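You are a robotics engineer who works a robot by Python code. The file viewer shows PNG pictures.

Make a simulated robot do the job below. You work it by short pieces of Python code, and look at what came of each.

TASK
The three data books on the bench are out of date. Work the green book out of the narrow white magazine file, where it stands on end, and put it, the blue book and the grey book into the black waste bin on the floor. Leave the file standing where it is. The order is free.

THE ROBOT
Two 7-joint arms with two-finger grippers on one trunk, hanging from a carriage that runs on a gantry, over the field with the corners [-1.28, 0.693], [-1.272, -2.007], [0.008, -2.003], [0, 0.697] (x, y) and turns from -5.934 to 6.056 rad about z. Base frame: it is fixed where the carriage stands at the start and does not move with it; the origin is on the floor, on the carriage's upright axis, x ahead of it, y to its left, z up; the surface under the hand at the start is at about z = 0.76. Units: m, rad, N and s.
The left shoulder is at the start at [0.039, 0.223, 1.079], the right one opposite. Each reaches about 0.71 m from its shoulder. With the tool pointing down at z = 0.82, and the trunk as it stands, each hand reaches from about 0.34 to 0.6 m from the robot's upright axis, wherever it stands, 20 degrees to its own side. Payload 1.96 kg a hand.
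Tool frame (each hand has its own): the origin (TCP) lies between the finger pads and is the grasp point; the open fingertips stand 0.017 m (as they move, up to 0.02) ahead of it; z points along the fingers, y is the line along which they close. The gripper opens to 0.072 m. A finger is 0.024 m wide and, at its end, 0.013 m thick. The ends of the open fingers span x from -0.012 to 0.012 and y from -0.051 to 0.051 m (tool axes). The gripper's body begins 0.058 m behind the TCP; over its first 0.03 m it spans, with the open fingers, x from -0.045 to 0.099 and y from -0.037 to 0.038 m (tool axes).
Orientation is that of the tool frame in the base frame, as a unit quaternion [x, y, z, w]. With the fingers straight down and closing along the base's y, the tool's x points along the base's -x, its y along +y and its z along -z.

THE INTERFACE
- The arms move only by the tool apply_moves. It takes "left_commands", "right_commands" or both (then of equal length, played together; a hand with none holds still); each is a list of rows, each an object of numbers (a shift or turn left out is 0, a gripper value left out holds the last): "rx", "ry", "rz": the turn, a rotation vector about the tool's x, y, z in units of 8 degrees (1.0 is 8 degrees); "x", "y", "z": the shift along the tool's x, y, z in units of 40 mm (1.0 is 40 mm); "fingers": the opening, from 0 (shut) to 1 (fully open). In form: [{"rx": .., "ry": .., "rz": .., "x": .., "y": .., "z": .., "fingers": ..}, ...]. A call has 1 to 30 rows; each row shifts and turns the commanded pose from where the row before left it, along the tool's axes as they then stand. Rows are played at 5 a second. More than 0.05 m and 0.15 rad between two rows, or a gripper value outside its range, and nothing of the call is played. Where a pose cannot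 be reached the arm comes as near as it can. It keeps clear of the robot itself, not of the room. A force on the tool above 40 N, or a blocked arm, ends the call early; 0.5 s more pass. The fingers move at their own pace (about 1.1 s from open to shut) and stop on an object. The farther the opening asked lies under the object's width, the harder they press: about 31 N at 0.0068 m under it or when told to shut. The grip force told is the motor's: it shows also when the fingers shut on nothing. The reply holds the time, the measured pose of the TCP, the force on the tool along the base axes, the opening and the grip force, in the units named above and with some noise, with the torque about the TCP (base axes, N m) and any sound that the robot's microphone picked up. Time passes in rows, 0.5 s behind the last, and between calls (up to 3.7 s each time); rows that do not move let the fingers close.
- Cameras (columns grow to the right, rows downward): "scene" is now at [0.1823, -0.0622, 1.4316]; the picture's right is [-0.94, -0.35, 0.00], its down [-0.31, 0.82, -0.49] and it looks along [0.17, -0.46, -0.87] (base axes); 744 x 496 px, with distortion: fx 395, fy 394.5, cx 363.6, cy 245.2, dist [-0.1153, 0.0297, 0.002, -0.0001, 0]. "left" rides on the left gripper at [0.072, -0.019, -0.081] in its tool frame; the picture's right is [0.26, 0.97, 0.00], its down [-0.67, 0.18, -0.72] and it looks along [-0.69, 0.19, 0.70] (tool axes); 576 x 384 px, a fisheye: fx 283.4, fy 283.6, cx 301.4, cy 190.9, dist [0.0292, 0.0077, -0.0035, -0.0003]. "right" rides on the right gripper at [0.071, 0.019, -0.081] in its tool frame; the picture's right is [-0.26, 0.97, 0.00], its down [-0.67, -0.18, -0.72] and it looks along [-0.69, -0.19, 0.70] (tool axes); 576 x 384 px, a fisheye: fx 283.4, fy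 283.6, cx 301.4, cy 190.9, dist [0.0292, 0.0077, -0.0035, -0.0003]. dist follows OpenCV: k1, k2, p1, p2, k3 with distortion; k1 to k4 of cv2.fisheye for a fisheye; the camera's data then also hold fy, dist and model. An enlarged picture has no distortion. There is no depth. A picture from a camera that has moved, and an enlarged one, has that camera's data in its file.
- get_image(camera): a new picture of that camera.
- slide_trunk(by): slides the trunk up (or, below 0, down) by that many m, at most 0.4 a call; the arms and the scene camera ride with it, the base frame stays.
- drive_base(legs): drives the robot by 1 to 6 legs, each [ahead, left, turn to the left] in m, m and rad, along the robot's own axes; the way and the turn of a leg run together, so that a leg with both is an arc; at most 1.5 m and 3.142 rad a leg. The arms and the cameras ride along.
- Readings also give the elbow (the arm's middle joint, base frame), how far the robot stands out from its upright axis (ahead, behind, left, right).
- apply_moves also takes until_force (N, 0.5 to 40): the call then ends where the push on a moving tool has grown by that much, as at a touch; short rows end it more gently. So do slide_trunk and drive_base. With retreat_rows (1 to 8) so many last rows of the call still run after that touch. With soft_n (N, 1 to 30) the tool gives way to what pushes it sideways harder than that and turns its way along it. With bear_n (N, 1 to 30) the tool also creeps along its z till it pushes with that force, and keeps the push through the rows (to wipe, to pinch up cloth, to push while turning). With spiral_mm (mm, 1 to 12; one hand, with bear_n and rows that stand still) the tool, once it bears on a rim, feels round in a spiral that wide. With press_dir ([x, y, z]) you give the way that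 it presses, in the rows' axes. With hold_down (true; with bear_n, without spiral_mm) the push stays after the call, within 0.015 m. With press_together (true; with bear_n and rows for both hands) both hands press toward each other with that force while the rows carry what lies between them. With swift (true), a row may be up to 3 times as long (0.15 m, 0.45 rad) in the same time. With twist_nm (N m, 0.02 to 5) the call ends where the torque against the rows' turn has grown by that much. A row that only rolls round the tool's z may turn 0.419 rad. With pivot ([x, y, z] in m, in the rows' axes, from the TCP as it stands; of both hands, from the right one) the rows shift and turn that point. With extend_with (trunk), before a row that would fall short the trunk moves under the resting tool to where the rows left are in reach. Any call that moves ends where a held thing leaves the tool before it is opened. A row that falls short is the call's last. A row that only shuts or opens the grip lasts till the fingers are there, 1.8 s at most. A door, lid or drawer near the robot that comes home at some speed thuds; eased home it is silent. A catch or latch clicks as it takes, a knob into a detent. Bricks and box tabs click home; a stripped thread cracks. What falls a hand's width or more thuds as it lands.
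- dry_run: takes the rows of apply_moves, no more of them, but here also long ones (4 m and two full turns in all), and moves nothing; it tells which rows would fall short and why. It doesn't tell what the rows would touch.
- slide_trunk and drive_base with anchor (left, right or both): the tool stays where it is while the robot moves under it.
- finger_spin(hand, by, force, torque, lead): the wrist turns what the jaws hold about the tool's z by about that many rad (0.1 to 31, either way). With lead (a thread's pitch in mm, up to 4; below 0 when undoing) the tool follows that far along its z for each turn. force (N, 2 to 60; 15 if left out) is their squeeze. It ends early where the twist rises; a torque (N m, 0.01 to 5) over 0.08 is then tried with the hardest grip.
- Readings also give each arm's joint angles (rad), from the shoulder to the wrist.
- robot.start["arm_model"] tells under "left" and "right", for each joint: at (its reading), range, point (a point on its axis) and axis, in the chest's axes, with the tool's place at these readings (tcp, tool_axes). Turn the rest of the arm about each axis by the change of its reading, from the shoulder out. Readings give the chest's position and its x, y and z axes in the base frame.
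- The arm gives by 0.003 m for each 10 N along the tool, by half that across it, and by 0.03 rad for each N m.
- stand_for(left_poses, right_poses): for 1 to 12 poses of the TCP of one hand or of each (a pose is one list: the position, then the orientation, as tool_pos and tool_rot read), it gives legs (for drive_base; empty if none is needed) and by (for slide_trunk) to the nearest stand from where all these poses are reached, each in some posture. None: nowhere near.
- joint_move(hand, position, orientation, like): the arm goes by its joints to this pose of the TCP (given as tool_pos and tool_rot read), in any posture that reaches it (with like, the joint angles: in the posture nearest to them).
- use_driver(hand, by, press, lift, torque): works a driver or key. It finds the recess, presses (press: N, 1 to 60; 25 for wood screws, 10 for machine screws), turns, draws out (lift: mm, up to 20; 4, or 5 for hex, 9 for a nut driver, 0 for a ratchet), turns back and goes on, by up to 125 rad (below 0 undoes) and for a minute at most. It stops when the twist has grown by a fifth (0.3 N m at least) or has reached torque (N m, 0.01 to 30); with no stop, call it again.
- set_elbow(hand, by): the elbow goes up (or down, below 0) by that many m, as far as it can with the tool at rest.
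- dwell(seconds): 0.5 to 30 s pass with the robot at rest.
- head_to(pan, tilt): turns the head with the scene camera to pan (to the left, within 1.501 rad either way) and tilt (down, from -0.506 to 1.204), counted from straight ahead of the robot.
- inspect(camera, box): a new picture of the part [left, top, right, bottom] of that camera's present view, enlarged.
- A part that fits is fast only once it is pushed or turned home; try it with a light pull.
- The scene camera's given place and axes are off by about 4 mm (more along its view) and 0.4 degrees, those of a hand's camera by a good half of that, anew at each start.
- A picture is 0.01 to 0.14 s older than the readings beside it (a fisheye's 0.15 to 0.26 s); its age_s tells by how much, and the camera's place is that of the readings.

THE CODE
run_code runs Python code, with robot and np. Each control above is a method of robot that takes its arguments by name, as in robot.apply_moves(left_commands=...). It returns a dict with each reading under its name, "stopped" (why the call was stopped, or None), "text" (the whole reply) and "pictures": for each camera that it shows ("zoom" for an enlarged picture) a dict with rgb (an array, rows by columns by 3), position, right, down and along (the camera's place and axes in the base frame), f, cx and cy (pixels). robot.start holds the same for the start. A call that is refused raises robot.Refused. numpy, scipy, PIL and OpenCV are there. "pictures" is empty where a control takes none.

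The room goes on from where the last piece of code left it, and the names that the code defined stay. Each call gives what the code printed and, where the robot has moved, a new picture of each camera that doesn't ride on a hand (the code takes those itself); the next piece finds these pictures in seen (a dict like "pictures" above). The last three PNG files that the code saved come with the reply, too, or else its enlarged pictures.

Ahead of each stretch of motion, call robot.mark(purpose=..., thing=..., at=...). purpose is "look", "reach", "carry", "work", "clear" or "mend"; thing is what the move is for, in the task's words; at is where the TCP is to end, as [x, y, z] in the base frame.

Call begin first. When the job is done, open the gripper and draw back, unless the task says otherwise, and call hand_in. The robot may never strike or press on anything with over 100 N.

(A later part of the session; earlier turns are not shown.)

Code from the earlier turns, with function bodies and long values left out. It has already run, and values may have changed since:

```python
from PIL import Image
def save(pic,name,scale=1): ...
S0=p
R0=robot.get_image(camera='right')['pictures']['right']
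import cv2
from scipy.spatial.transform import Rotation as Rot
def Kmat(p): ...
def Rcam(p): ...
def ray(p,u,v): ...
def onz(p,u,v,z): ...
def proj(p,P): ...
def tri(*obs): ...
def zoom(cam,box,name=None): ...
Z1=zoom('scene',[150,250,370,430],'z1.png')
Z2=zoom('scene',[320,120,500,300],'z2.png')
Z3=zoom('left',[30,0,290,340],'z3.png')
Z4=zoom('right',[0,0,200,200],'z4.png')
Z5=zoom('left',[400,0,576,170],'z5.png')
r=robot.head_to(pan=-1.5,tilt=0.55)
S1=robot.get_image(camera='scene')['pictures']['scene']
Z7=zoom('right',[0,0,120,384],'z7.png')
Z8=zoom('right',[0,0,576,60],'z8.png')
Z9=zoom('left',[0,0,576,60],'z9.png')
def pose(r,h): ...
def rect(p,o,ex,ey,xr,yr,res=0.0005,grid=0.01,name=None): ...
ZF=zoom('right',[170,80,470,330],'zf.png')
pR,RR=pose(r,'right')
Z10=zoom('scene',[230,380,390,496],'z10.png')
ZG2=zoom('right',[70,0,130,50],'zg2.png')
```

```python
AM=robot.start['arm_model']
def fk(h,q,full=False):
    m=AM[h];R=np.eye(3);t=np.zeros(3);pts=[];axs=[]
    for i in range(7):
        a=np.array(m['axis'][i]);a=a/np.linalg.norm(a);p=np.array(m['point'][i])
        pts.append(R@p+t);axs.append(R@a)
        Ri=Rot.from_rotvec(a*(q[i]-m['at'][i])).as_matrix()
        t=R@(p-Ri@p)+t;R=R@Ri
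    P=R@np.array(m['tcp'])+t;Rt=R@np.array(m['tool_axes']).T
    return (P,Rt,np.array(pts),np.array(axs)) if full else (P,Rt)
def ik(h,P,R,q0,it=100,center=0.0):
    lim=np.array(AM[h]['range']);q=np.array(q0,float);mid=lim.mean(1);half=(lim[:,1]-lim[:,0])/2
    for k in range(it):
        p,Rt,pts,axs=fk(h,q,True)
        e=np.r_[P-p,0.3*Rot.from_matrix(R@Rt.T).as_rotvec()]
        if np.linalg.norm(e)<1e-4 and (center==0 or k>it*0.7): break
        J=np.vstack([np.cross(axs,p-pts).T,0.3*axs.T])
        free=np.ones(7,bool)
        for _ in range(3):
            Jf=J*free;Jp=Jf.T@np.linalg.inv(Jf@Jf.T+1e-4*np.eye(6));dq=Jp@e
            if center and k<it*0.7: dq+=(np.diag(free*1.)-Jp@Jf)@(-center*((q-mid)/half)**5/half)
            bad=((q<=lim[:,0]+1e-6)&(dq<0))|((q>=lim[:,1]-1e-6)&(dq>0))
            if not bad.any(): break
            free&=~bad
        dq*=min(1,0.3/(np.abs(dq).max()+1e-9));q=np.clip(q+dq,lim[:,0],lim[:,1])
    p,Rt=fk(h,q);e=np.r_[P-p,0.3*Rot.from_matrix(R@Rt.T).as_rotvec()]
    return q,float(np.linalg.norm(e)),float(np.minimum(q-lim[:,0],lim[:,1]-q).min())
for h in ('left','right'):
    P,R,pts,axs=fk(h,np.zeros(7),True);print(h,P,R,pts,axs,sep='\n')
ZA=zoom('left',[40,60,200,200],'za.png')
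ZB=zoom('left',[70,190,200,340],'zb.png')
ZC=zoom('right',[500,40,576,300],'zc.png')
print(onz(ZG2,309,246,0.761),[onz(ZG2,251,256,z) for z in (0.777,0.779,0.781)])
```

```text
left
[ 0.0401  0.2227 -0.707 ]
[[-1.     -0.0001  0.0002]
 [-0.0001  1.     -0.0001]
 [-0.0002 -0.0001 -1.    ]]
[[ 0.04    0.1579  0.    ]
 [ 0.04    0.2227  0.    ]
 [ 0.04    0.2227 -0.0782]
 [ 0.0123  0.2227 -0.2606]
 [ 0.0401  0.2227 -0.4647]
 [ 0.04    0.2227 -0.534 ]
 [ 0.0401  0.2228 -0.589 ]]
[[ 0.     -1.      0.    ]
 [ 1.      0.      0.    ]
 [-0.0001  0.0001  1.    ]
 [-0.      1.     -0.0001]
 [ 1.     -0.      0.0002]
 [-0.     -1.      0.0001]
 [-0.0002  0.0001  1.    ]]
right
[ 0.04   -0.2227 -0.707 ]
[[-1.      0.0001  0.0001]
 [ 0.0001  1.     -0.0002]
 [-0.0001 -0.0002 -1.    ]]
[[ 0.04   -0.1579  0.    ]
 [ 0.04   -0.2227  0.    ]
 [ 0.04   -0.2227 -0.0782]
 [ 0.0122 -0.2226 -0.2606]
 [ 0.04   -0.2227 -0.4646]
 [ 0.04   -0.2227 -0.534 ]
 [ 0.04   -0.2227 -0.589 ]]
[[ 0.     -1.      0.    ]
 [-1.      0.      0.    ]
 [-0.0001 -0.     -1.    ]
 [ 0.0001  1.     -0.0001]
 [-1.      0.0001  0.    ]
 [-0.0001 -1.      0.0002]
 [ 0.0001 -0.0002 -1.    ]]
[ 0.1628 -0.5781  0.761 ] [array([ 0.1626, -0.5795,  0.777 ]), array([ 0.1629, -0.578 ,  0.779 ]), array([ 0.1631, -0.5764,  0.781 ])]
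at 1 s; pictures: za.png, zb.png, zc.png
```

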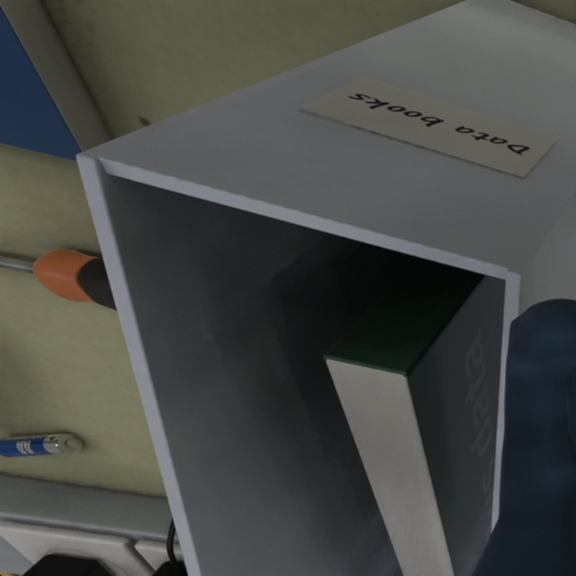

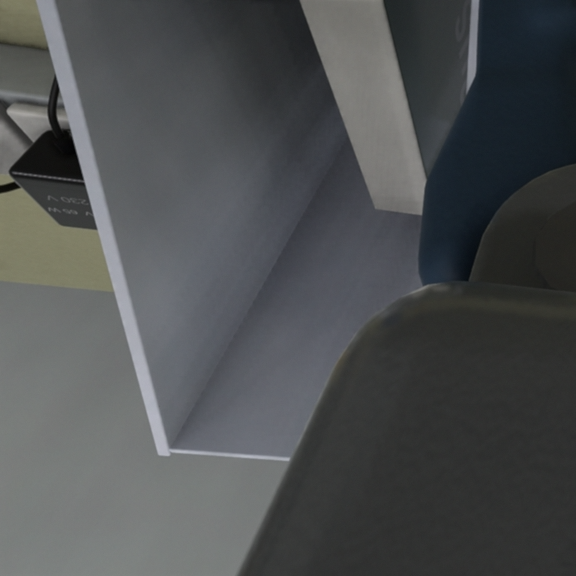

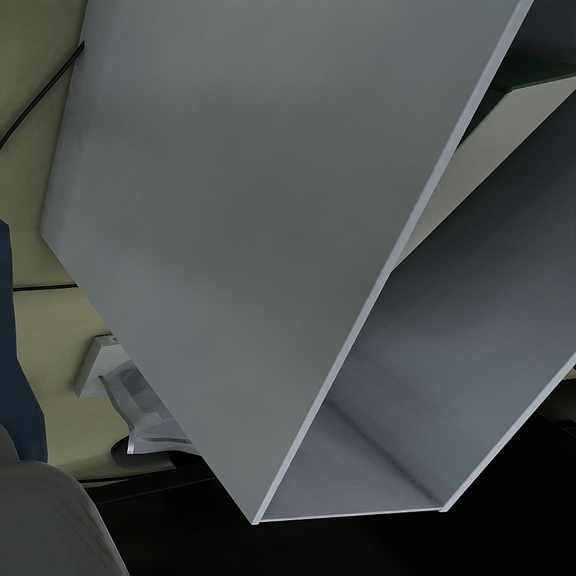

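```python
print('book nr',tri((ZA,326,357),(ZC,511,90),(Z1,524,267)))
print('book nr LR',tri((ZA,326,357),(ZC,511,90)))
print('book nl',tri((ZA,407,373),(Z7,553,196),(Z1,506,304)))
print('book nl LR',tri((ZA,407,373),(Z7,553,196)))
print('book fr',tri((ZB,375,209),(Z1,269,165)))
print('rim back right outer',tri((ZB,158,455),(ZC,252,524),(Z1,206,32)))
print('rim back left outer',tri((ZC,444,512),(Z1,101,181)))
print('rim front right outer',tri((ZA,76,157),(Z7,541,147),(Z1,627,242)))
print('rim front left outer',tri((ZA,521,276),(Z1,556,402)))
print('bottom back right',onz(ZC,41,236,0.761),'bottom front right',onz(Z7,387,145,0.761),onz(Z3,311,250,0.761),'fl',onz(Z3,371,270,0.761))
for uv in [(524,267),(506,304),(269,165),(249,196)]: print(onz(Z1,*uv,0.958))
```

```text
book nr (array([ 0.283 , -0.1529,  0.9563]), [0.0022, 0.0017, 0.0006])
book nr LR (array([ 0.2834, -0.153 ,  0.9562]), [0.0019, 0.0019])
book nl (array([ 0.2836, -0.135 ,  0.9561]), [0.0018, 0.0015, 0.0005])
book nl LR (array([ 0.2839, -0.1352,  0.9561]), [0.0016, 0.0016])
book fr (array([ 0.4165, -0.1544,  0.9568]), [0.0001, 0.0001])
rim back right outer (array([ 0.4443, -0.1865,  1.0177]), [0.0022, 0.0028, 0.0008])
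rim back left outer (array([ 0.4484, -0.1117,  1.0158]), [0.0008, 0.0008])
rim front right outer (array([ 0.243 , -0.1793,  0.9611]), [0.0024, 0.0015, 0.0011])
rim front left outer (array([ 0.2448, -0.1033,  0.9669]), [0.0006, 0.0006])
bottom back right [ 0.4398 -0.1836  0.761 ] bottom front right [ 0.2379 -0.1772  0.761 ] [ 0.2419 -0.1802  0.761 ] fl [ 0.2427 -0.106   0.761 ]
[ 0.2821 -0.1524  0.958 ]
[ 0.2828 -0.1345  0.958 ]
[ 0.4159 -0.154   0.958 ]
[ 0.4168 -0.1374  0.958 ]
at 1 s; pictures: none, as the robot has not moved
```

```python
from scipy.spatial.transform import Slerp
from scipy.interpolate import PchipInterpolator
RD=np.diag([-1.,1,-1])
def Rz(d): return Rot.from_euler('z',d,degrees=True).as_matrix()
def Ry(d): return Rot.from_euler('y',d,degrees=True).as_matrix()
def Rx(d): return Rot.from_euler('x',d,degrees=True).as_matrix()
def ori(yaw=0,pitch=0,roll=0): # pitch: fingers swing from down to ahead
    return Rz(yaw)@Ry(-pitch)@RD@Rz(roll)
def path(wps,step=0.03,astep=0.11,n=None,ease=True):
    P=np.array([w[0] for w in wps],float);Rs=Rot.from_matrix([w[1] for w in wps])
    d=np.maximum(np.linalg.norm(np.diff(P,axis=0),axis=1)/step,(Rs[:-1].inv()*Rs[1:]).magnitude()/astep)+1e-6
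    s=np.r_[0,np.cumsum(d)]
    if n is None: n=max(2,int(np.ceil(s[-1]*(1.2 if ease else 1))))
    w=np.ones(n)
    if ease and n>=4:
        w[0]=w[-1]=0.4;w[1]=w[-2]=0.8
    t=np.clip(np.cumsum(w)/w.sum()*s[-1],0,s[-1])
    return list(zip(PchipInterpolator(s,P)(t),Slerp(s,Rs)(t).as_matrix()))
def rows(start,poses,fing=None):
    p,R=start;out=[]
    for i,(P,Q) in enumerate(poses):
        d=R.T@(P-p)/0.04;a=Rot.from_matrix(R.T@Q).as_rotvec()/np.radians(8)
        row=dict(x=float(d[0]),y=float(d[1]),z=float(d[2]),rx=float(a[0]),ry=float(a[1]),rz=float(a[2]))
        if fing is not None:
            f=fing[i] if hasattr(fing,'__len__') else fing
            if f is not None: row['fingers']=float(f)
        out.append(row);p,R=P,Q
    return out
def show(r):
    print('stopped:',r['stopped'])
    print(r['text'])
st=r
pL,RL=pose(st,'left')
Rg=ori(-1.5,15)
G=np.array([0.325,-0.1447,0.947])
pre=G-Rg[:,2]*0.075
print(pre)
wps=[(np.array([0.275,-0.07,1.025]),ori(-0.5,6)),(pre,Rg),(G,Rg),(G+[-0.005,0,0.1],Rg),(G+[-0.01,0,0.17],Rg),(G+[-0.015,0,0.25],Rg)]
d=robot.dry_run(left_commands=rows((pL,RL),wps));print(d['text'])
q=st['left_joint angles'];C=np.array(st['chest position'])
for P,Q in wps:
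    q,e,m=ik('left',P-C,Q,q,center=0.2);print(q,e,m,fk('left',q,True)[2][3]+C)
pR,RR=pose(st,'right')
d=robot.dry_run(right_commands=rows((pR,RR),wps[1:]));print(d['text'])
```

```text
[ 0.3056 -0.1442  1.0194]
left hand would fall short: row 2, 3, 4, 5, 6 (row 2: the arm would meet the robot's body; short by 0.06 m and 0.122 rad; no clear posture reaches the last pose from here; with extend_with the robot looks for a place from which the rows are in reach)
[ 2.5942 -0.1837  1.3177  1.6656  0.9844 -0.8482  0.4161] 3.499042646934511e-07 0.21773308445271403 [0.1756 0.149  1.2886]
[ 2.6364 -0.4014  1.2374  1.4394  0.9288 -0.8233  0.3988] 0.02604664058893416 0.0 [0.1579 0.097  1.2742]
[ 2.0762 -0.4014  1.4892  1.2949  1.4661 -0.3091  0.0958] 0.038038817891518646 0.0 [0.2404 0.0957 1.1866]
[ 2.579  -0.4014  1.3149  1.2848  1.1592 -0.8164  0.1929] 0.026171380678226507 0.0 [0.1671 0.0964 1.2679]
[ 2.886  -0.4014  1.0818  1.2566  0.7054 -1.1769  0.4085] 0.02748036702368353 0.0 [0.1097 0.0986 1.2971]
[ 2.9671 -0.4014  0.8303  1.0739  0.0528 -1.4803  0.8214] 0.03628468960847015 0.0 [0.0975 0.1023 1.3027]
right hand would fall short: row 1, 2, 3, 4, 5 (row 1: the arm would meet the robot's body; short by 0.171 m and 0.209 rad; the last pose is in reach with the trunk moved by 0.05 m; with extend_with the robot looks for a place from which the rows are in reach)
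at 1 s; pictures: scene
```

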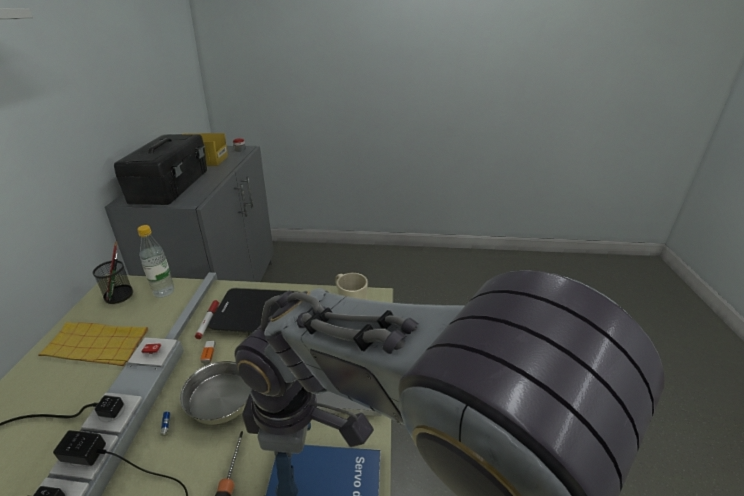

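```python
pre=G-Rg[:,2]*0.08
pr=path([(pR,RR),(np.array([0.285,-0.26,1.04]),ori(-0.7,7)),(np.array([0.298,-0.175,1.04]),ori(-1.3,13)),(pre,Rg)],n=11)
pl=path([(pL,RL),(np.array([0.28,0.19,1.03]),ori(0,15))],n=11)
d=robot.dry_run(right_commands=rows((pR,RR),pr),left_commands=rows((pL,RL),pl));print(d['text'])
ex=[(G,Rg)]+[(G+[-0.06*z,0,z],Rg) for z in (0.05,0.1,0.15,0.2,0.25,0.28)]
d=robot.dry_run(right_commands=rows((pR,RR),pr+ex),left_commands=rows((pL,RL),pl+[pl[-1]]*len(ex)));print(d['text']); print(d.keys())
q=st['right_joint angles']
for P,Q in pr+ex:
    q,e,m=ik('right',P-C,Q,q,center=0.05,it=20);print(P,q,round(e,4),round(m,2),fk('right',q,True)[2][3]+C)
```

```text
right hand would fall short: row 3, 4, 5, 6, 7, 8, 9, 10, 11 (row 3: the arm would meet the robot's body; short by 0.018 m and 0.017 rad; another posture of the arm reaches the last pose; with extend_with the robot looks for a place from which the rows are in reach)
right hand would fall short: row 3, 4, 5, 6, 7, 8, 9, 10, 11, 12, 13, 14, 15, 16, 17, 18 (row 3: the arm would meet the robot's body; short by 0.018 m and 0.017 rad; the last pose is in reach with the trunk moved by -0.05 m; with extend_with the robot looks for a place from which the rows are in reach)
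dict_keys(['stopped', 'text', 'right hand would fall short', 'pictures'])
[ 0.2722 -0.3465  1.0101] [ 2.9559 -0.2029 -0.7425  2.2332 -0.4345 -0.8494 -0.3808] 0.0 0.01 [ 0.1068 -0.1882  1.3284]
[ 0.2747 -0.3292  1.0195] [ 2.9603 -0.2911 -0.767   2.2496 -0.5619 -0.8539 -0.2937] 0.0 0.01 [ 0.1046 -0.166   1.325 ]
[ 0.278  -0.3072  1.0297] [ 2.9671 -0.3926 -0.7893  2.265  -0.709  -0.853  -0.1846] 0.0 0.0 [ 0.1013 -0.1409  1.3188]
[ 0.2813 -0.2849  1.0369] [ 2.9671 -0.4014 -0.7575  2.2367 -0.7705 -0.8502 -0.0937] 0.0134 0.0 [ 0.1017 -0.1381  1.3177]
[ 0.2847 -0.2623  1.04  ] [ 2.9671 -0.4014 -0.7032  2.2118 -0.8035 -0.833  -0.0086] 0.0266 0.0 [ 0.1026 -0.1371  1.3171]
[ 0.2881 -0.239   1.04  ] [ 2.9671 -0.4014 -0.6297  2.1918 -0.8133 -0.8032  0.0738] 0.0387 0.0 [ 0.1038 -0.1356  1.3162]
[ 0.2916 -0.215   1.04  ] [ 2.9671 -0.4014 -0.5427  2.165  -0.8099 -0.7743  0.1611] 0.0502 0.0 [ 0.105  -0.1337  1.3152]
[ 0.2952 -0.1913  1.04  ] [ 2.9671 -0.4014 -0.4448  2.1317 -0.7904 -0.7484  0.2498] 0.0603 0.0 [ 0.1061 -0.1315  1.3141]
[ 0.2991 -0.1689  1.0391] [ 2.9671 -0.4014 -0.3371  2.0972 -0.7489 -0.7241  0.3326] 0.068 0.0 [ 0.107  -0.129   1.3128]
[ 0.3025 -0.1522  1.03  ] [ 2.9671 -0.4014 -0.2175  2.1059 -0.657  -0.6654  0.3722] 0.0692 0.0 [ 0.1077 -0.126   1.3114]
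[ 0.3043 -0.1442  1.0243] [ 2.9671 -0.4014 -0.1524  2.1148 -0.6028 -0.6302  0.3913] 0.0686 0.0 [ 0.1079 -0.1244  1.3107]
[ 0.325  -0.1447  0.947 ] [ 2.9457 -0.0654  0.3386  2.3537  0.1038 -0.3351  0.324 ] 0.0 0.02 [ 0.1151 -0.1961  1.327 ]
[ 0.322  -0.1447  0.997 ] [ 2.934   0.2901  0.6444  2.3062  0.5865 -0.5181  0.223 ] 0.0 0.03 [ 0.1131 -0.2809  1.3221]
[ 0.319  -0.1447  1.047 ] [ 2.92    0.4332  0.8586  2.2111  0.8823 -0.6837  0.115 ] 0.0 0.05 [ 0.1105 -0.3127  1.313 ]
[ 0.316  -0.1447  1.097 ] [ 2.9395  0.4541  0.9754  2.0714  1.0831 -0.8337 -0.0236] 0.0 0.03 [ 0.1032 -0.316   1.3138]
[ 0.313  -0.1447  1.147 ] [ 2.9671  0.4048  1.0333  1.8777  1.2877 -0.9623 -0.2267] 0.0 0.0 [ 0.0961 -0.3031  1.3203]
[ 0.31   -0.1447  1.197 ] [ 2.9671  0.3146  1.0405  1.6507  1.4661 -1.038  -0.4523] 0.0149 0.0 [ 0.097  -0.2802  1.3266]
[ 0.3082 -0.1447  1.227 ] [ 2.9671  0.2618  0.997   1.5435  1.4661 -1.0751 -0.5199] 0.0375 0.0 [ 0.0985 -0.2673  1.3289]
at 1 s; pictures: scene
```

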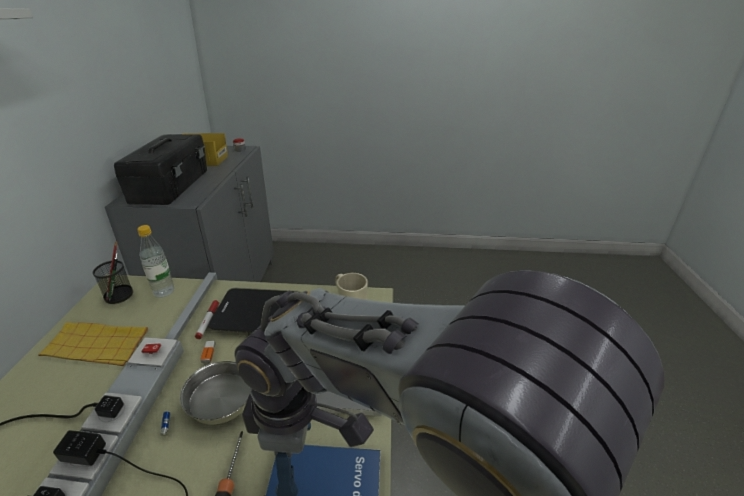

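```python
for off in ([-0.12,0.20,0],[-0.10,0.20,0]):
    off=np.array(off);C2=C+off
    pr=path([(pR+off,RR),(np.array([0.25,-0.145,1.035]),ori(-1.3,12)),(pre,Rg)])
    q=st['right_joint angles']
    for P,Q in pr+ex:
        q,e,m=ik('right',P-C2,Q,q,center=0.05,it=20);print(P,q,round(e,4),round(m,2),fk('right',q,True)[2][3])
print(onz(Z5,328,386,0),onz(Z5,575,120,0))
print(robot.stand_for(right_poses=[list(P)+list(Rot.from_matrix(Q).as_quat()) for P,Q in [(pre,Rg)]+ex])['text'])
```

```text
[ 0.1621 -0.1534  1.0117] [ 2.9538 -0.1563 -0.7193  2.19   -0.3941 -0.8525 -0.3855] 0.0 0.01 [ 0.1091 -0.2002  0.2518]
[ 0.1843 -0.1503  1.0224] [ 2.944  -0.1493 -0.6994  2.1245 -0.4388 -0.8516 -0.3126] 0.0 0.02 [ 0.112  -0.2016  0.2511]
[ 0.2124 -0.1472  1.031 ] [ 2.9197 -0.13   -0.6691  2.0454 -0.4736 -0.83   -0.2355] 0.0 0.05 [ 0.1186 -0.206   0.2495]
[ 0.2408 -0.1453  1.0348] [ 2.8807 -0.106  -0.6395  1.9695 -0.4934 -0.7902 -0.1736] 0.0 0.09 [ 0.1288 -0.2116  0.2463]
[ 0.2694 -0.1446  1.0335] [ 2.82   -0.0756 -0.6067  1.8792 -0.4992 -0.762  -0.1215] 0.0 0.15 [ 0.1442 -0.2188  0.2405]
[ 0.2926 -0.1442  1.0282] [ 2.7584 -0.0492 -0.5788  1.8015 -0.4968 -0.7405 -0.0858] 0.0 0.21 [ 0.1592 -0.225   0.2334]
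[ 0.3043 -0.1442  1.0243] [ 2.7243 -0.0364 -0.5659  1.762  -0.4954 -0.7278 -0.0693] 0.0 0.24 [ 0.1672 -0.228   0.2291]
[ 0.325  -0.1447  0.947 ] [ 2.5159  0.0066 -0.5162  1.7442 -0.4471 -0.529  -0.0851] 0.0 0.41 [ 0.2122 -0.2381  0.197 ]
[ 0.322  -0.1447  0.997 ] [ 2.6294 -0.0069 -0.5332  1.714  -0.4686 -0.6712 -0.0641] 0.0 0.34 [ 0.1886 -0.235   0.2155]
[ 0.319  -0.1447  1.047 ] [ 2.7226 -0.008  -0.5421  1.6465 -0.4979 -0.8244 -0.0277] 0.0 0.24 [ 0.1678 -0.2349  0.2285]
[ 0.316  -0.1447  1.097 ] [ 2.7942  0.01   -0.5365  1.54   -0.5329 -0.9883  0.0253] 0.0 0.17 [ 0.1511 -0.2395  0.2368]
[ 0.313  -0.1447  1.147 ] [ 2.8428  0.0543 -0.5037  1.3908 -0.5652 -1.1671  0.0931] 0.0 0.12 [ 0.1396 -0.2502  0.2409]
[ 0.31   -0.1447  1.197 ] [ 2.861   0.1268 -0.4251  1.1913 -0.5755 -1.3712  0.1635] 0.0 0.11 [ 0.1355 -0.267   0.24  ]
[ 0.3082 -0.1447  1.227 ] [ 2.8488  0.1789 -0.3491  1.0401 -0.5595 -1.5113  0.195 ] 0.0 0.12 [ 0.1385 -0.2784  0.2364]
[ 0.1825 -0.1529  1.0132] [ 2.9549 -0.1639 -0.727   2.1914 -0.4089 -0.8497 -0.3798] 0.0 0.01 [ 0.1087 -0.1984  0.2518]
[ 0.2059 -0.1489  1.0257] [ 2.9537 -0.1594 -0.7072  2.1299 -0.458  -0.8388 -0.3024] 0.0 0.01 [ 0.1093 -0.1991  0.2517]
[ 0.2359 -0.1457  1.034 ] [ 2.9314 -0.1407 -0.6776  2.0589 -0.4941 -0.7928 -0.2252] 0.0 0.04 [ 0.1155 -0.2033  0.2502]
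[ 0.2665 -0.1446  1.0341] [ 2.875  -0.1112 -0.6449  1.9751 -0.5095 -0.7467 -0.164 ] 0.0 0.09 [ 0.1301 -0.2103  0.2458]
[ 0.2916 -0.1442  1.0288] [ 2.8097 -0.0831 -0.6153  1.8954 -0.5117 -0.7185 -0.1206] 0.0 0.16 [ 0.1465 -0.217   0.2394]
[ 0.3043 -0.1442  1.0243] [ 2.7719 -0.0696 -0.6018  1.8554 -0.5126 -0.7004 -0.1008] 0.0 0.2 [ 0.1557 -0.2202  0.2352]
[ 0.325  -0.1447  0.947 ] [ 2.5597 -0.0188 -0.5472  1.8433 -0.462  -0.4887 -0.1168] 0.0 0.38 [ 0.2032 -0.2322  0.2049]
[ 0.322  -0.1447  0.997 ] [ 2.677  -0.0378 -0.5677  1.8121 -0.4856 -0.6369 -0.0941] 0.0 0.29 [ 0.1779 -0.2277  0.2229]
[ 0.319  -0.1447  1.047 ] [ 2.7733 -0.0442 -0.5814  1.7438 -0.5193 -0.7944 -0.0543] 0.0 0.19 [ 0.1556 -0.2264  0.2352]
[ 0.316  -0.1447  1.097 ] [ 2.848  -0.0302 -0.5817  1.6371 -0.5616 -0.96    0.0047] 0.0 0.12 [ 0.1377 -0.23    0.2431]
[ 0.313  -0.1447  1.147 ] [ 2.9013  0.0128 -0.5557  1.4891 -0.6044 -1.1377  0.0827] 0.0 0.07 [ 0.1249 -0.2406  0.2473]
[ 0.31   -0.1447  1.197 ] [ 2.9291  0.0899 -0.4824  1.2944 -0.6277 -1.3388  0.1697] 0.0 0.04 [ 0.1186 -0.2589  0.2474]
[ 0.3082 -0.1447  1.227 ] [ 2.9261  0.149  -0.4078  1.1499 -0.6222 -1.4766  0.2168] 0.0 0.04 [ 0.1197 -0.2722  0.2447]
[0.0509 1.0231 0.    ] [-0.3918  1.0164  0.    ]
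legs: []
by: 0.1
at 1 s; pictures: scene
```

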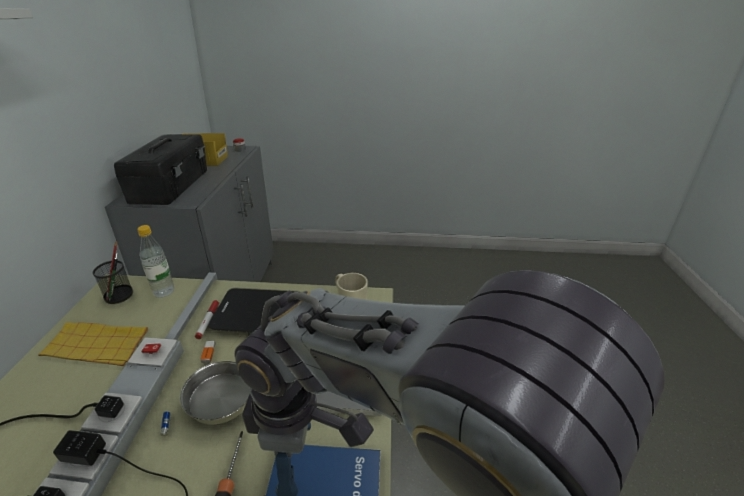

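```python
robot.mark(purpose='reach',thing='green book',at=[float(v) for v in G])
r=robot.drive_base(legs=[[-0.11,0.20,0.0]]);show(r)
r=robot.head_to(pan=-0.9,tilt=0.85)
st=r
pR,RR=pose(st,'right')
pr=path([(pR,RR),(np.array([0.25,-0.145,1.03]),ori(-1.3,12)),(pre,Rg)])
d=robot.dry_run(right_commands=rows((pR,RR),pr+ex));print(d['text'])
R1=robot.get_image(camera='right')['pictures']['right']; save(R1,'r1.png',2)
```

```text
stopped: None
time_s: 3.4
left_tool_pos: [0.1395, 0.1521, 0.9909]
left_tool_rot: [0.0, 1.0, 0.0, 0.0]
left_ft_force: [-0.8, 0.3, 0.4]
left_torque: [0.03, 0.01, -0.01]
left_gripper_width: 0.0719
left_grip_force: 0.0
left_joint angles: [2.412, -0.087, 1.417, 1.827, 1.077, -0.744, 0.469]
left_elbow: [0.1035, 0.3725, 1.2691]
right_tool_pos: [0.1612, -0.1565, 1.0067]
right_tool_rot: [0.002, 1.0, 0.0, 0.0]
right_ft_force: [0.4, 0.4, -0.1]
right_torque: [0.03, -0.02, -0.01]
right_gripper_width: 0.0722
right_grip_force: 0.1
right_joint angles: [2.958, -0.147, -0.719, 2.222, -0.351, -0.845, -0.433]
right_elbow: [-0.0047, -0.0048, 1.3299]
trunk travel left (down, up): [-0.402, 0.438]
robot x, y, heading: [-0.109, 0.1977, 0.004]
stands out: [0.32, 0.094, 0.278, 0.408]
chest position: [-0.1117, 0.1997, 1.0796]
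chest axes: [[1.0, 0.0001, -0.0001], [-0.0001, 1.0, 0.0001], [0.0001, -0.0001, 1.0]]
head pan, tilt: [-1.499, 0.552]
every row is in reach
at 5 s; pictures: scene, r1.png
```

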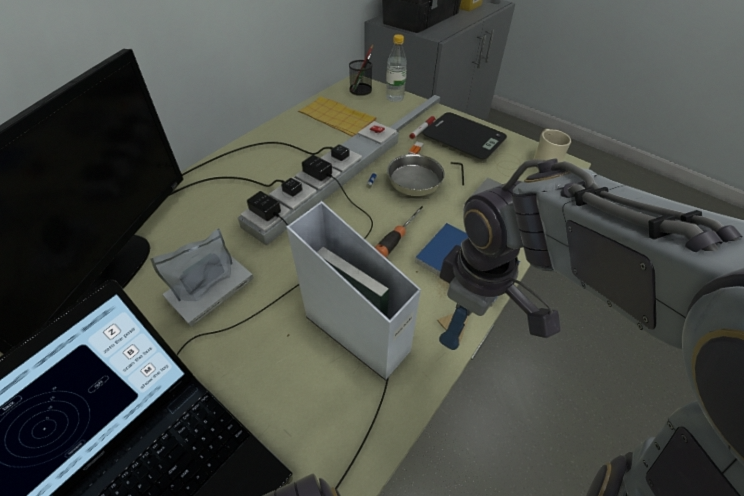

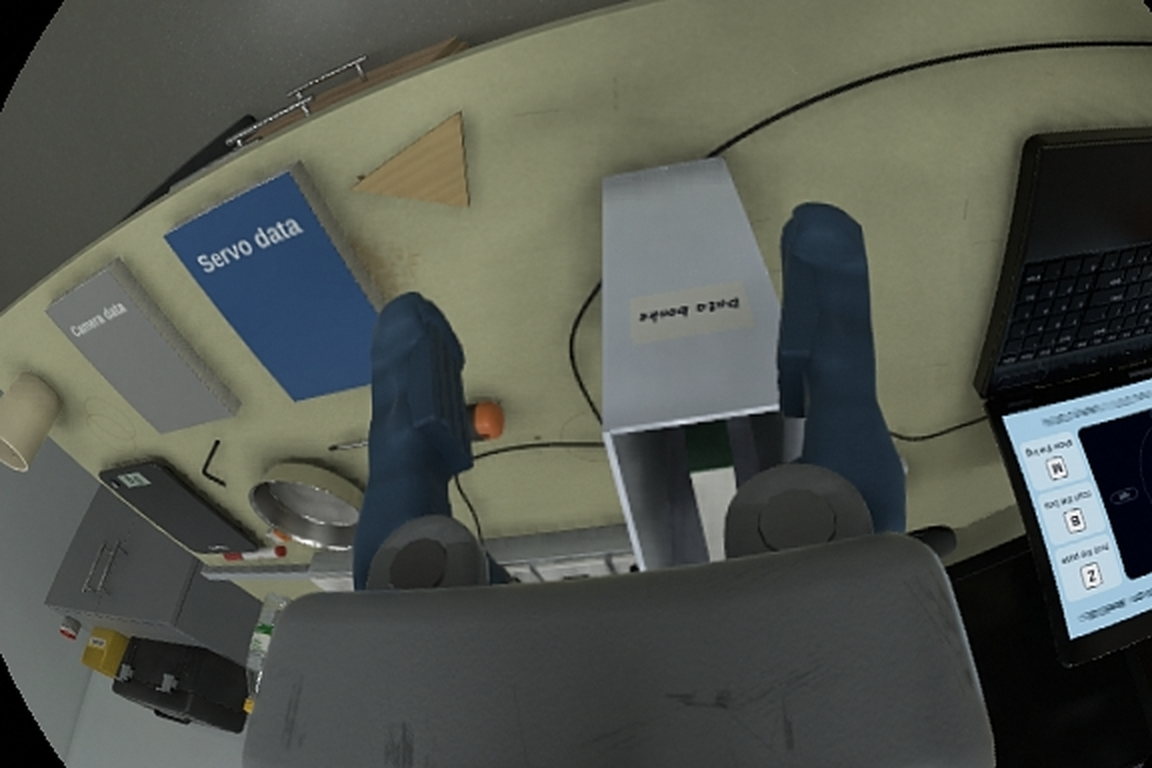

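```python
S2=seen['scene']
ZU=zoom('right',[40,10,200,130],'zu.png')
ZV=zoom('right',[290,185,410,295],'zv.png')
ZW=zoom('scene',[270,190,440,330],'zw.png')
```

```text
at 5 s; pictures: zu.png, zv.png, zw.png
```

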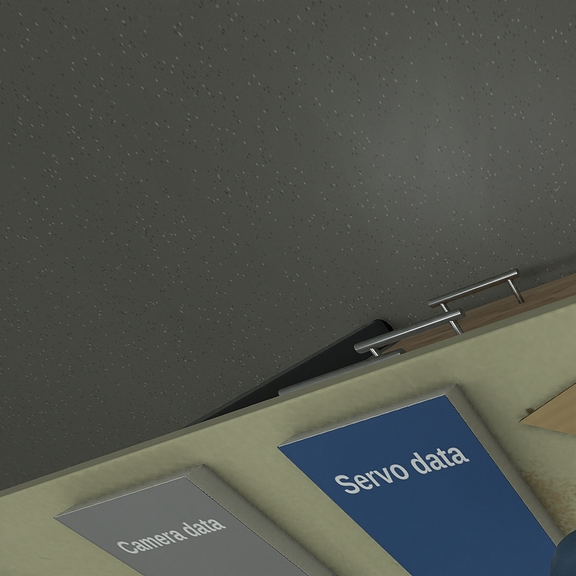

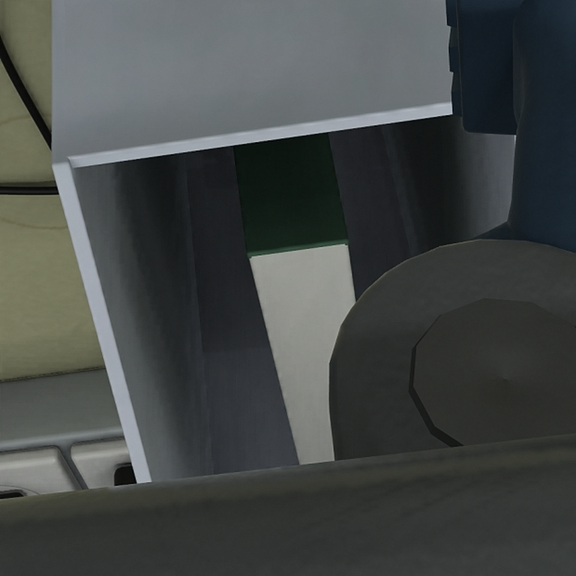

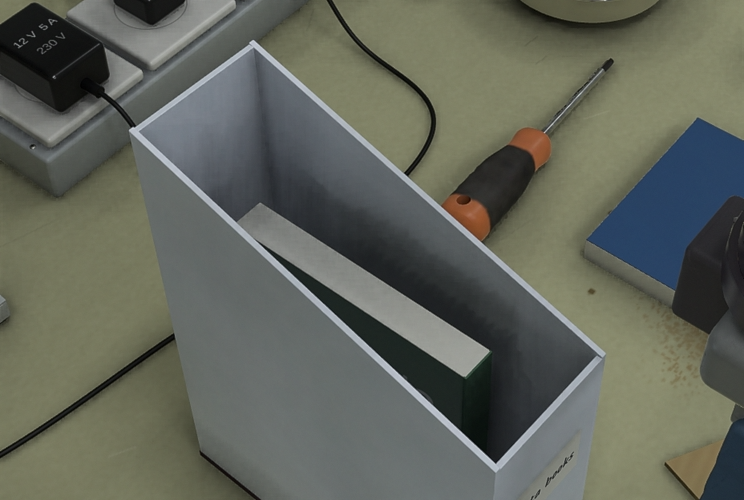

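```python
print('book nr',tri((ZV,248,256),(ZC,511,90)),tri((ZV,248,256),(ZC,511,90),(ZA,326,357),(Z1,524,267),(ZW,491,352)))
print('book nl',tri((ZV,348,242),(Z7,553,196)),tri((ZV,348,242),(Z7,553,196),(ZA,407,373),(Z1,506,304),(ZW,465,378)))
print('rim fr',tri((ZV,53,164),(Z7,541,147)),tri((ZV,53,164),(Z7,541,147),(ZA,76,157),(Z1,627,242),(ZW,605,355)))
print('rim fl',tri((ZA,521,276),(Z1,556,402),(ZW,495,472)))
print('leg',onz(ZU,385,320,0))
robot.mark(purpose='reach',thing='green book',at=[float(v) for v in G])
f=list(np.linspace(1,0.48,len(pr)-1))[1:]+[0.48,0.48]
r=robot.apply_moves(right_commands=rows((pR,RR),pr,f));show(r);st=r
R2=robot.get_image(camera='right')['pictures']['right']; save(R2,'r2.png',2)
ZF2=zoom('right',[200,80,470,320],'zf2.png')
pR,RR=pose(r,'right')
rect(ZF2,pR+RR[:,0]*0.012,RR[:,1],RR[:,2],(-0.07,0.07),(0.035,-0.08),res=0.00015,name='fing.png');
```

```text
book nr (array([ 0.2818, -0.1526,  0.9538]), [0.0009, 0.0009]) (array([ 0.2826, -0.1532,  0.9553]), [0.0025, 0.0007, 0.0032, 0.0003, 0.0011])
book nl (array([ 0.2826, -0.1344,  0.9536]), [0.0009, 0.0009]) (array([ 0.2832, -0.1353,  0.9552]), [0.0026, 0.0005, 0.0028, 0.0004, 0.0014])
rim fr (array([ 0.2417, -0.1785,  0.9582]), [0.001, 0.001]) (array([ 0.2424, -0.1794,  0.9599]), [0.0027, 0.0004, 0.0035, 0.0005, 0.0009])
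rim fl (array([ 0.2444, -0.1032,  0.9663]), [0.0009, 0.0007, 0.0011])
leg [ 0.183  -0.9353  0.    ]
stopped: None
time_s: 6.5
left_tool_pos: [0.1394, 0.1524, 0.9909]
left_tool_rot: [0.0, 1.0, 0.0, 0.0]
left_ft_force: [0.5, 0.5, 0.6]
left_torque: [0.03, 0.0, -0.01]
left_gripper_width: 0.0719
left_grip_force: 0.1
left_joint angles: [2.414, -0.087, 1.417, 1.826, 1.079, -0.744, 0.469]
left_elbow: [0.1004, 0.3722, 1.2648]
right_tool_pos: [0.3039, -0.1448, 1.0218]
right_tool_rot: [0.011, 0.991, -0.001, 0.13]
right_ft_force: [-0.2, -1.1, -0.7]
right_torque: [0.01, -0.01, 0.01]
right_gripper_width: 0.0348
right_grip_force: 0.0
right_joint angles: [2.759, -0.03, -0.55, 1.815, -0.452, -0.712, -0.11]
right_elbow: [0.0476, -0.0285, 1.312]
right joints allow a turn about the tool's z of: [3.665, -3.142]
trunk travel left (down, up): [-0.402, 0.438]
robot x, y, heading: [-0.1092, 0.1982, 0.004]
stands out: [0.445, 0.094, 0.278, 0.382]
chest position: [-0.1119, 0.2, 1.0791]
chest axes: [[1.0, 0.0, 0.0], [0.0, 1.0, 0.0], [0.0, 0.0, 1.0]]
head pan, tilt: [-0.899, 0.85]
at 7 s; pictures: scene, r2.png, zf2.png, fing.png
```

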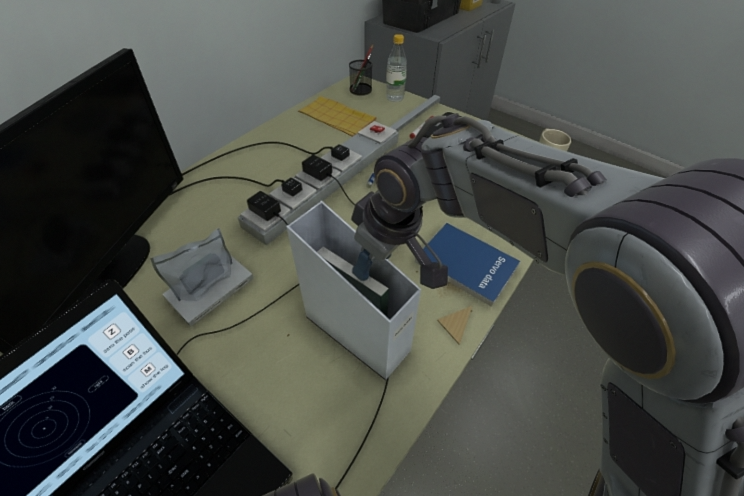

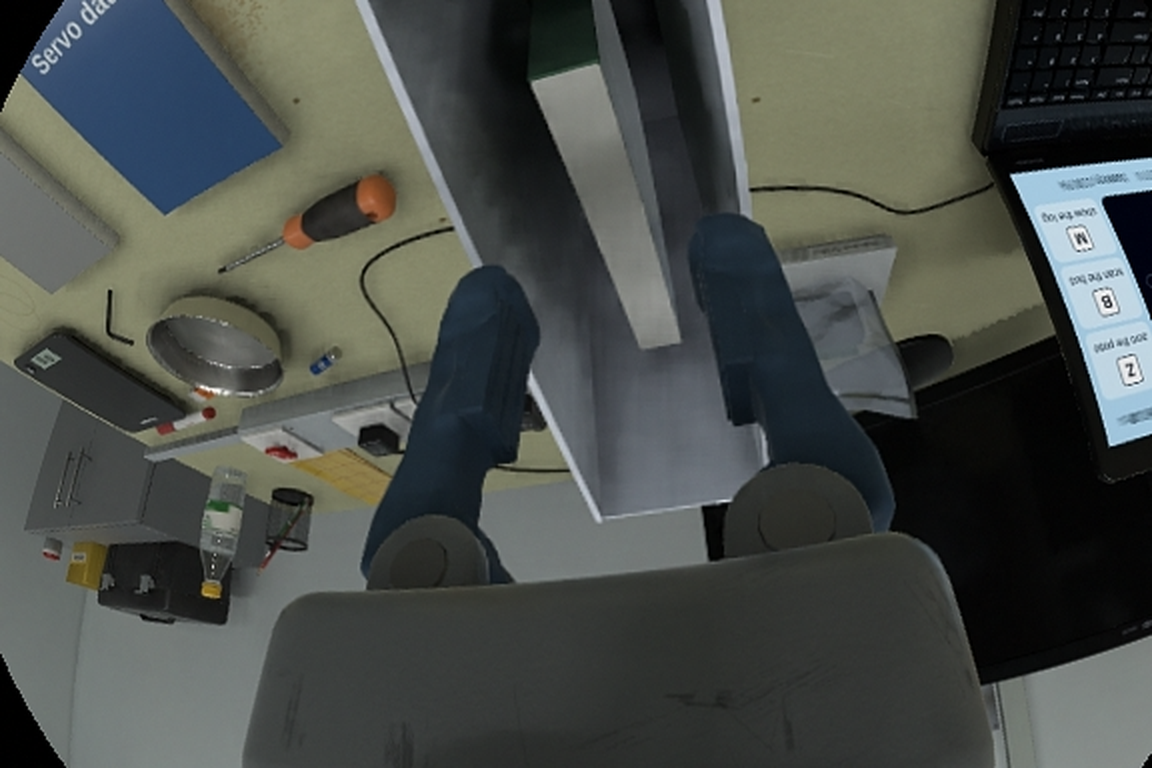

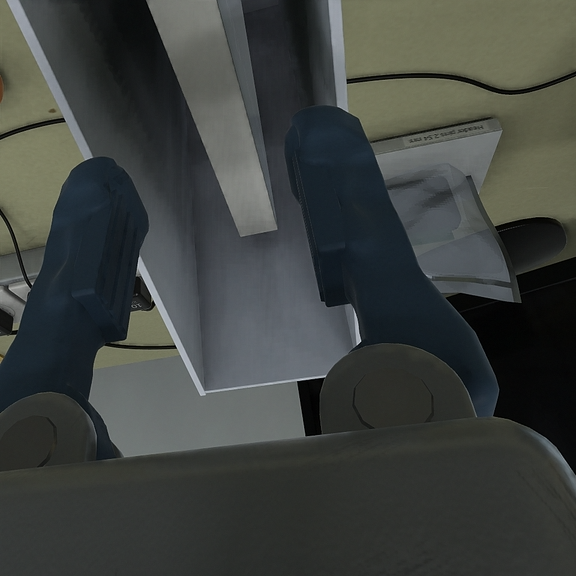

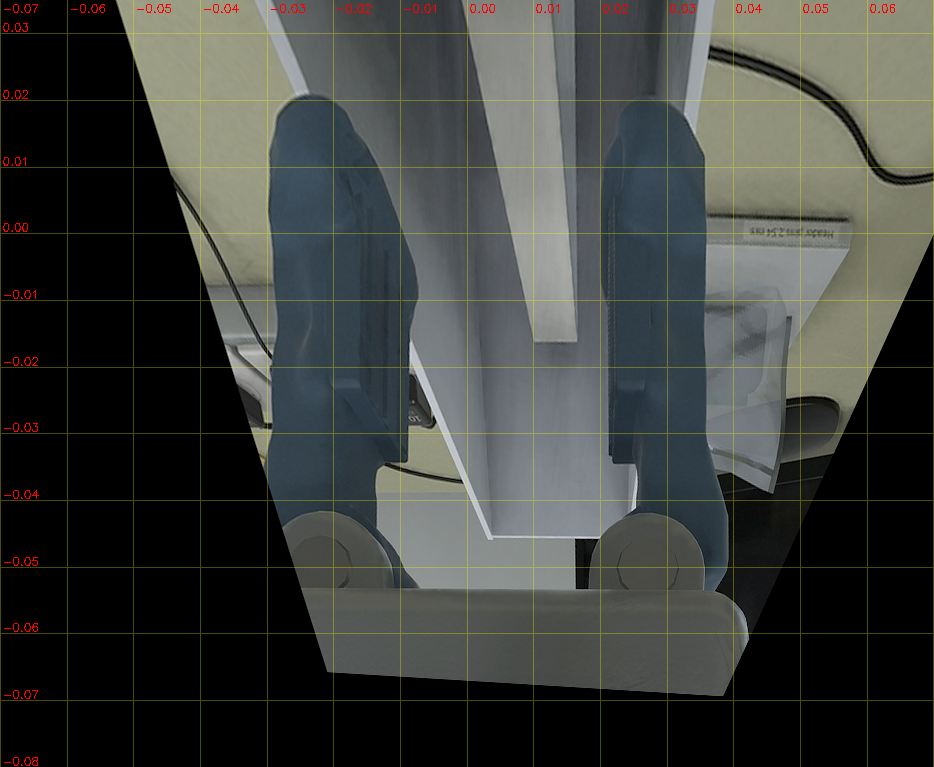

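```python
g=robot.get_image(camera='right');print(g.keys());R2=g['pictures']['right']
print(RR.T@(R2['position']-pR),RR.T@(ZF2['position']-pR),RR.T@Rcam(R2))
p0,R0t=pose(robot.start,'right');print(R0t.T@(R0['position']-p0),R0t.T@Rcam(R0))
ZX=zoom('right',[170,0,390,190],'zx.png')
def onplane(p,u,v,P0,n):
    o,d=ray(p,u,v);return o+d*np.dot(np.array(P0)-o,n)/np.dot(d,n)
for uv in [(530,80),(599,63),(643,348),(681,343)]: print('book',onz(R2,uv[0]/2,uv[1]/2,0.955))
for uv in [(369,2),(478,262),(709,2),(740,210)]: print('rim inner',onplane(R2,uv[0]/2,uv[1]/2,[0.243,0,0.961],np.array([-0.275,0,1])))
```

```text
dict_keys(['stopped', 'text', 'taken', 'pictures'])
[ 0.0715  0.0201 -0.0818] [ 0.0715  0.0201 -0.0818] [[-0.2623 -0.6742 -0.6903]
 [ 0.965  -0.1828 -0.1883]
 [ 0.0008 -0.7156  0.6986]]
[ 0.0708  0.0175 -0.08  ] [[-0.2602 -0.6743 -0.691 ]
 [ 0.9655 -0.1822 -0.1857]
 [-0.0007 -0.7156  0.6985]]
book [ 0.2812 -0.1515  0.955 ]
book [ 0.2822 -0.1342  0.955 ]
book [ 0.4097 -0.1525  0.955 ]
book [ 0.4119 -0.1367  0.955 ]
rim inner [ 0.2451 -0.1746  0.9616]
rim inner [ 0.3133 -0.1784  0.9803]
rim inner [ 0.2674 -0.1073  0.9677]
rim inner [ 0.3168 -0.1096  0.9813]
at 7 s; pictures: zx.png
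```

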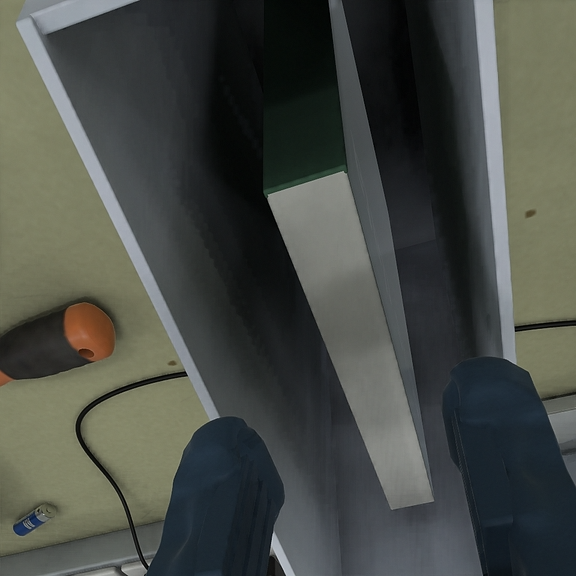

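```python
G2=pR+RR[:,2]*0.081+RR[:,1]*(-0.0015)
pr=path([(pR,RR),(pR+RR[:,2]*0.015+RR[:,1]*(-0.0015),RR),(G2,RR)],step=0.016)
robot.mark(purpose='reach',thing='green book',at=[float(v) for v in G2])
r=robot.apply_moves(right_commands=rows((pR,RR),pr,0.41),until_force=5);show(r);st=r
R3=robot.get_image(camera='right')['pictures']['right']; save(R3,'r3.png',2)
ZW2=zoom('scene',[270,190,440,330],'zw.png')
```

```text
stopped: None
time_s: 10.2
left_tool_pos: [0.1394, 0.1524, 0.9909]
left_tool_rot: [0.0, 1.0, 0.0, 0.0]
left_ft_force: [-0.5, -0.7, -0.4]
left_torque: [-0.01, 0.01, 0.0]
left_gripper_width: 0.0719
left_grip_force: 0.0
left_joint angles: [2.414, -0.087, 1.417, 1.826, 1.079, -0.744, 0.469]
left_elbow: [0.1004, 0.3722, 1.2648]
right_tool_pos: [0.326, -0.1458, 0.9446]
right_tool_rot: [0.011, 0.991, -0.002, 0.131]
right_ft_force: [-0.2, -1.6, -0.4]
right_torque: [-0.01, 0.0, 0.01]
right_gripper_width: 0.0295
right_grip_force: 0.0
right_joint angles: [2.545, 0.019, -0.501, 1.796, -0.41, -0.506, -0.126]
right_elbow: [0.0969, -0.0421, 1.281]
right joints allow a turn about the tool's z of: [3.665, -3.142]
trunk travel left (down, up): [-0.402, 0.438]
robot x, y, heading: [-0.1092, 0.1982, 0.004]
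stands out: [0.466, 0.094, 0.278, 0.384]
chest position: [-0.1119, 0.2, 1.0791]
chest axes: [[1.0, 0.0, 0.0], [0.0, 1.0, 0.0], [0.0, 0.0, 1.0]]
head pan, tilt: [-0.899, 0.85]
at 10 s; pictures: scene, r3.png, zw.png
```

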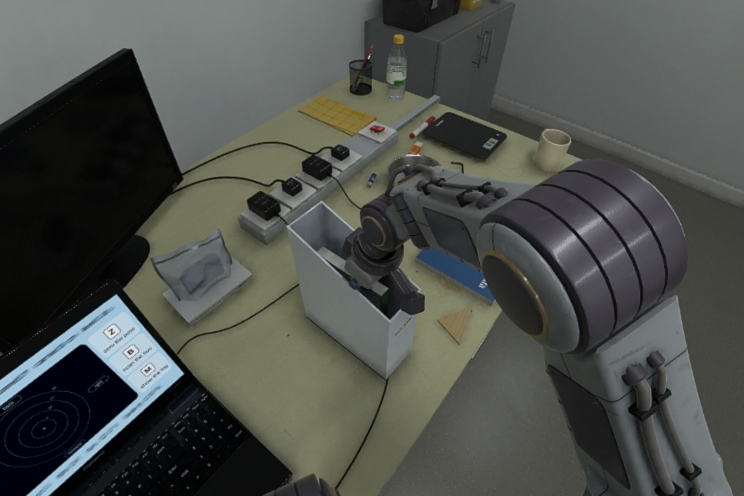

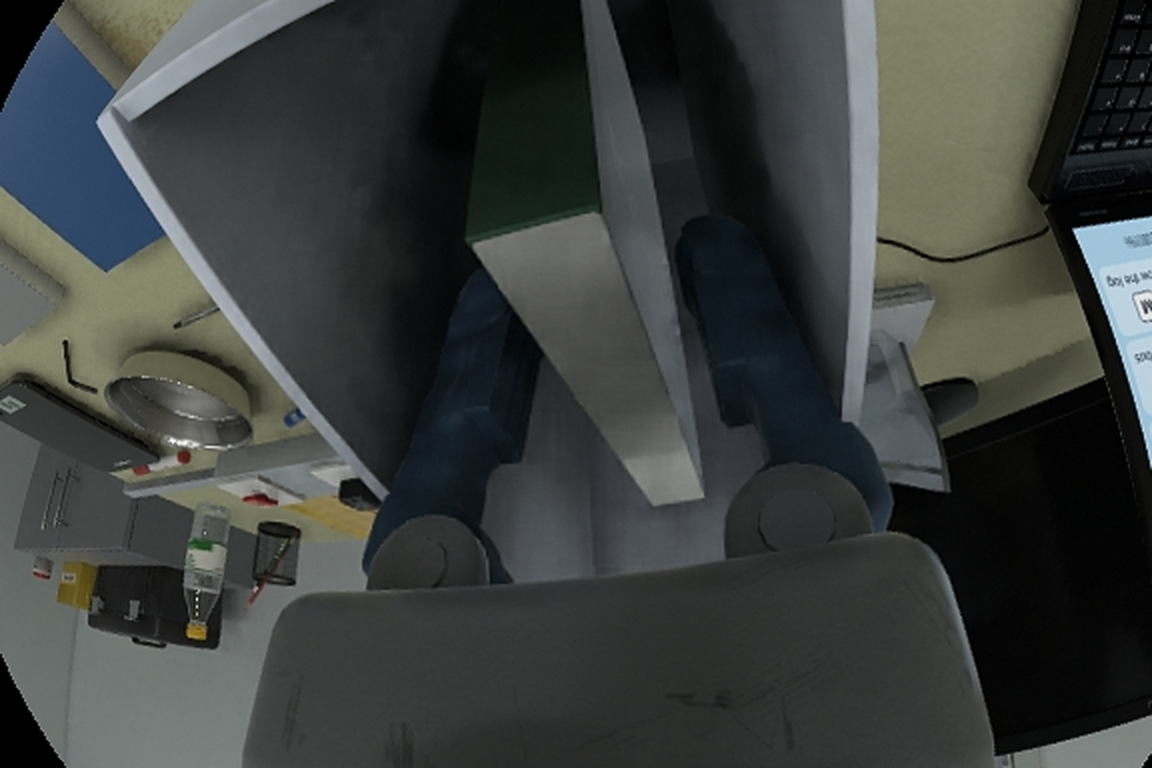

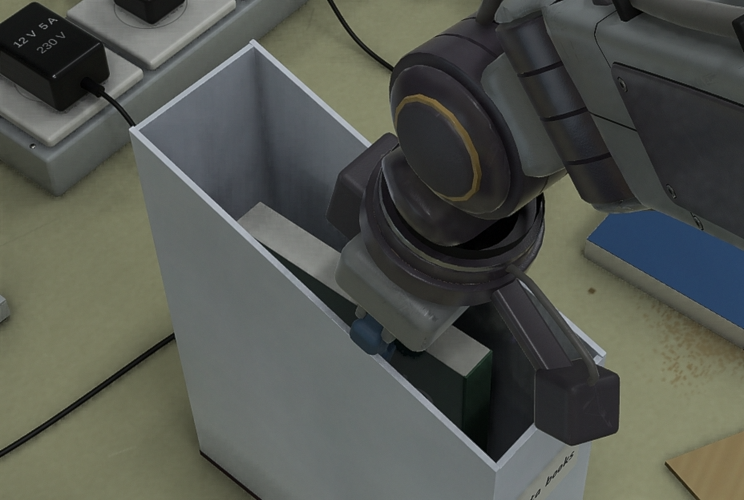

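```python
print(tri((R3,470/2,245/2),(ZX,267,195)),tri((R3,600/2,211/2),(ZX,346,171)))
pR,RR=pose(st,'right')
r=robot.apply_moves(right_commands=[{'fingers':0.0}])
print(r['right_gripper_width'],r['right_grip_force'],r['right_ft_force'])
if 0.012<r['right_gripper_width']<0.026:
    robot.mark(purpose='work',thing='green book',at=[float(v) for v in pR+[-0.012,0,0.25]])
    pr=path([(pR,RR),(pR+[0,0,0.06],RR)],step=0.018)
    r=robot.apply_moves(right_commands=rows((pR,RR),pr))
show(r);st=r
R4=robot.get_image(camera='right')['pictures']['right']; save(R4,'r4.png',2)
ZW2=zoom('scene',[270,190,440,330],'zw.png')
```

```text
(array([ 0.2835, -0.1519,  0.9523]), [0.0003, 0.0003]) (array([ 0.2837, -0.1342,  0.9526]), [0.0003, 0.0003])
0.0179 31.2 [0.2, 0.0, 0.9]
stopped: None
time_s: 13.2
left_tool_pos: [0.1392, 0.1525, 0.9909]
left_tool_rot: [0.0, 1.0, 0.0, 0.0]
left_ft_force: [0.0, 0.4, -0.1]
left_torque: [0.01, -0.03, -0.02]
left_gripper_width: 0.0719
left_grip_force: 0.0
left_joint angles: [2.414, -0.087, 1.417, 1.826, 1.079, -0.744, 0.469]
left_elbow: [0.1004, 0.3722, 1.2648]
right_tool_pos: [0.325, -0.1445, 1.0047]
right_tool_rot: [0.011, 0.992, -0.002, 0.13]
right_ft_force: [1.0, 0.2, -3.8]
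right_torque: [0.0, 0.1, -0.01]
right_gripper_width: 0.0179
right_grip_force: 30.3
right_joint angles: [2.674, 0.005, -0.517, 1.738, -0.429, -0.693, -0.096]
right_elbow: [0.0669, -0.0375, 1.2994]
right joints allow a turn about the tool's z of: [3.84, -3.316]
trunk travel left (down, up): [-0.402, 0.438]
robot x, y, heading: [-0.1092, 0.1982, 0.004]
stands out: [0.466, 0.094, 0.278, 0.383]
chest position: [-0.112, 0.2001, 1.0791]
chest axes: [[1.0, 0.0, -0.0001], [0.0, 1.0, 0.0001], [0.0001, -0.0001, 1.0]]
head pan, tilt: [-0.899, 0.85]
at 13 s; pictures: scene, r4.png, zw.png
```

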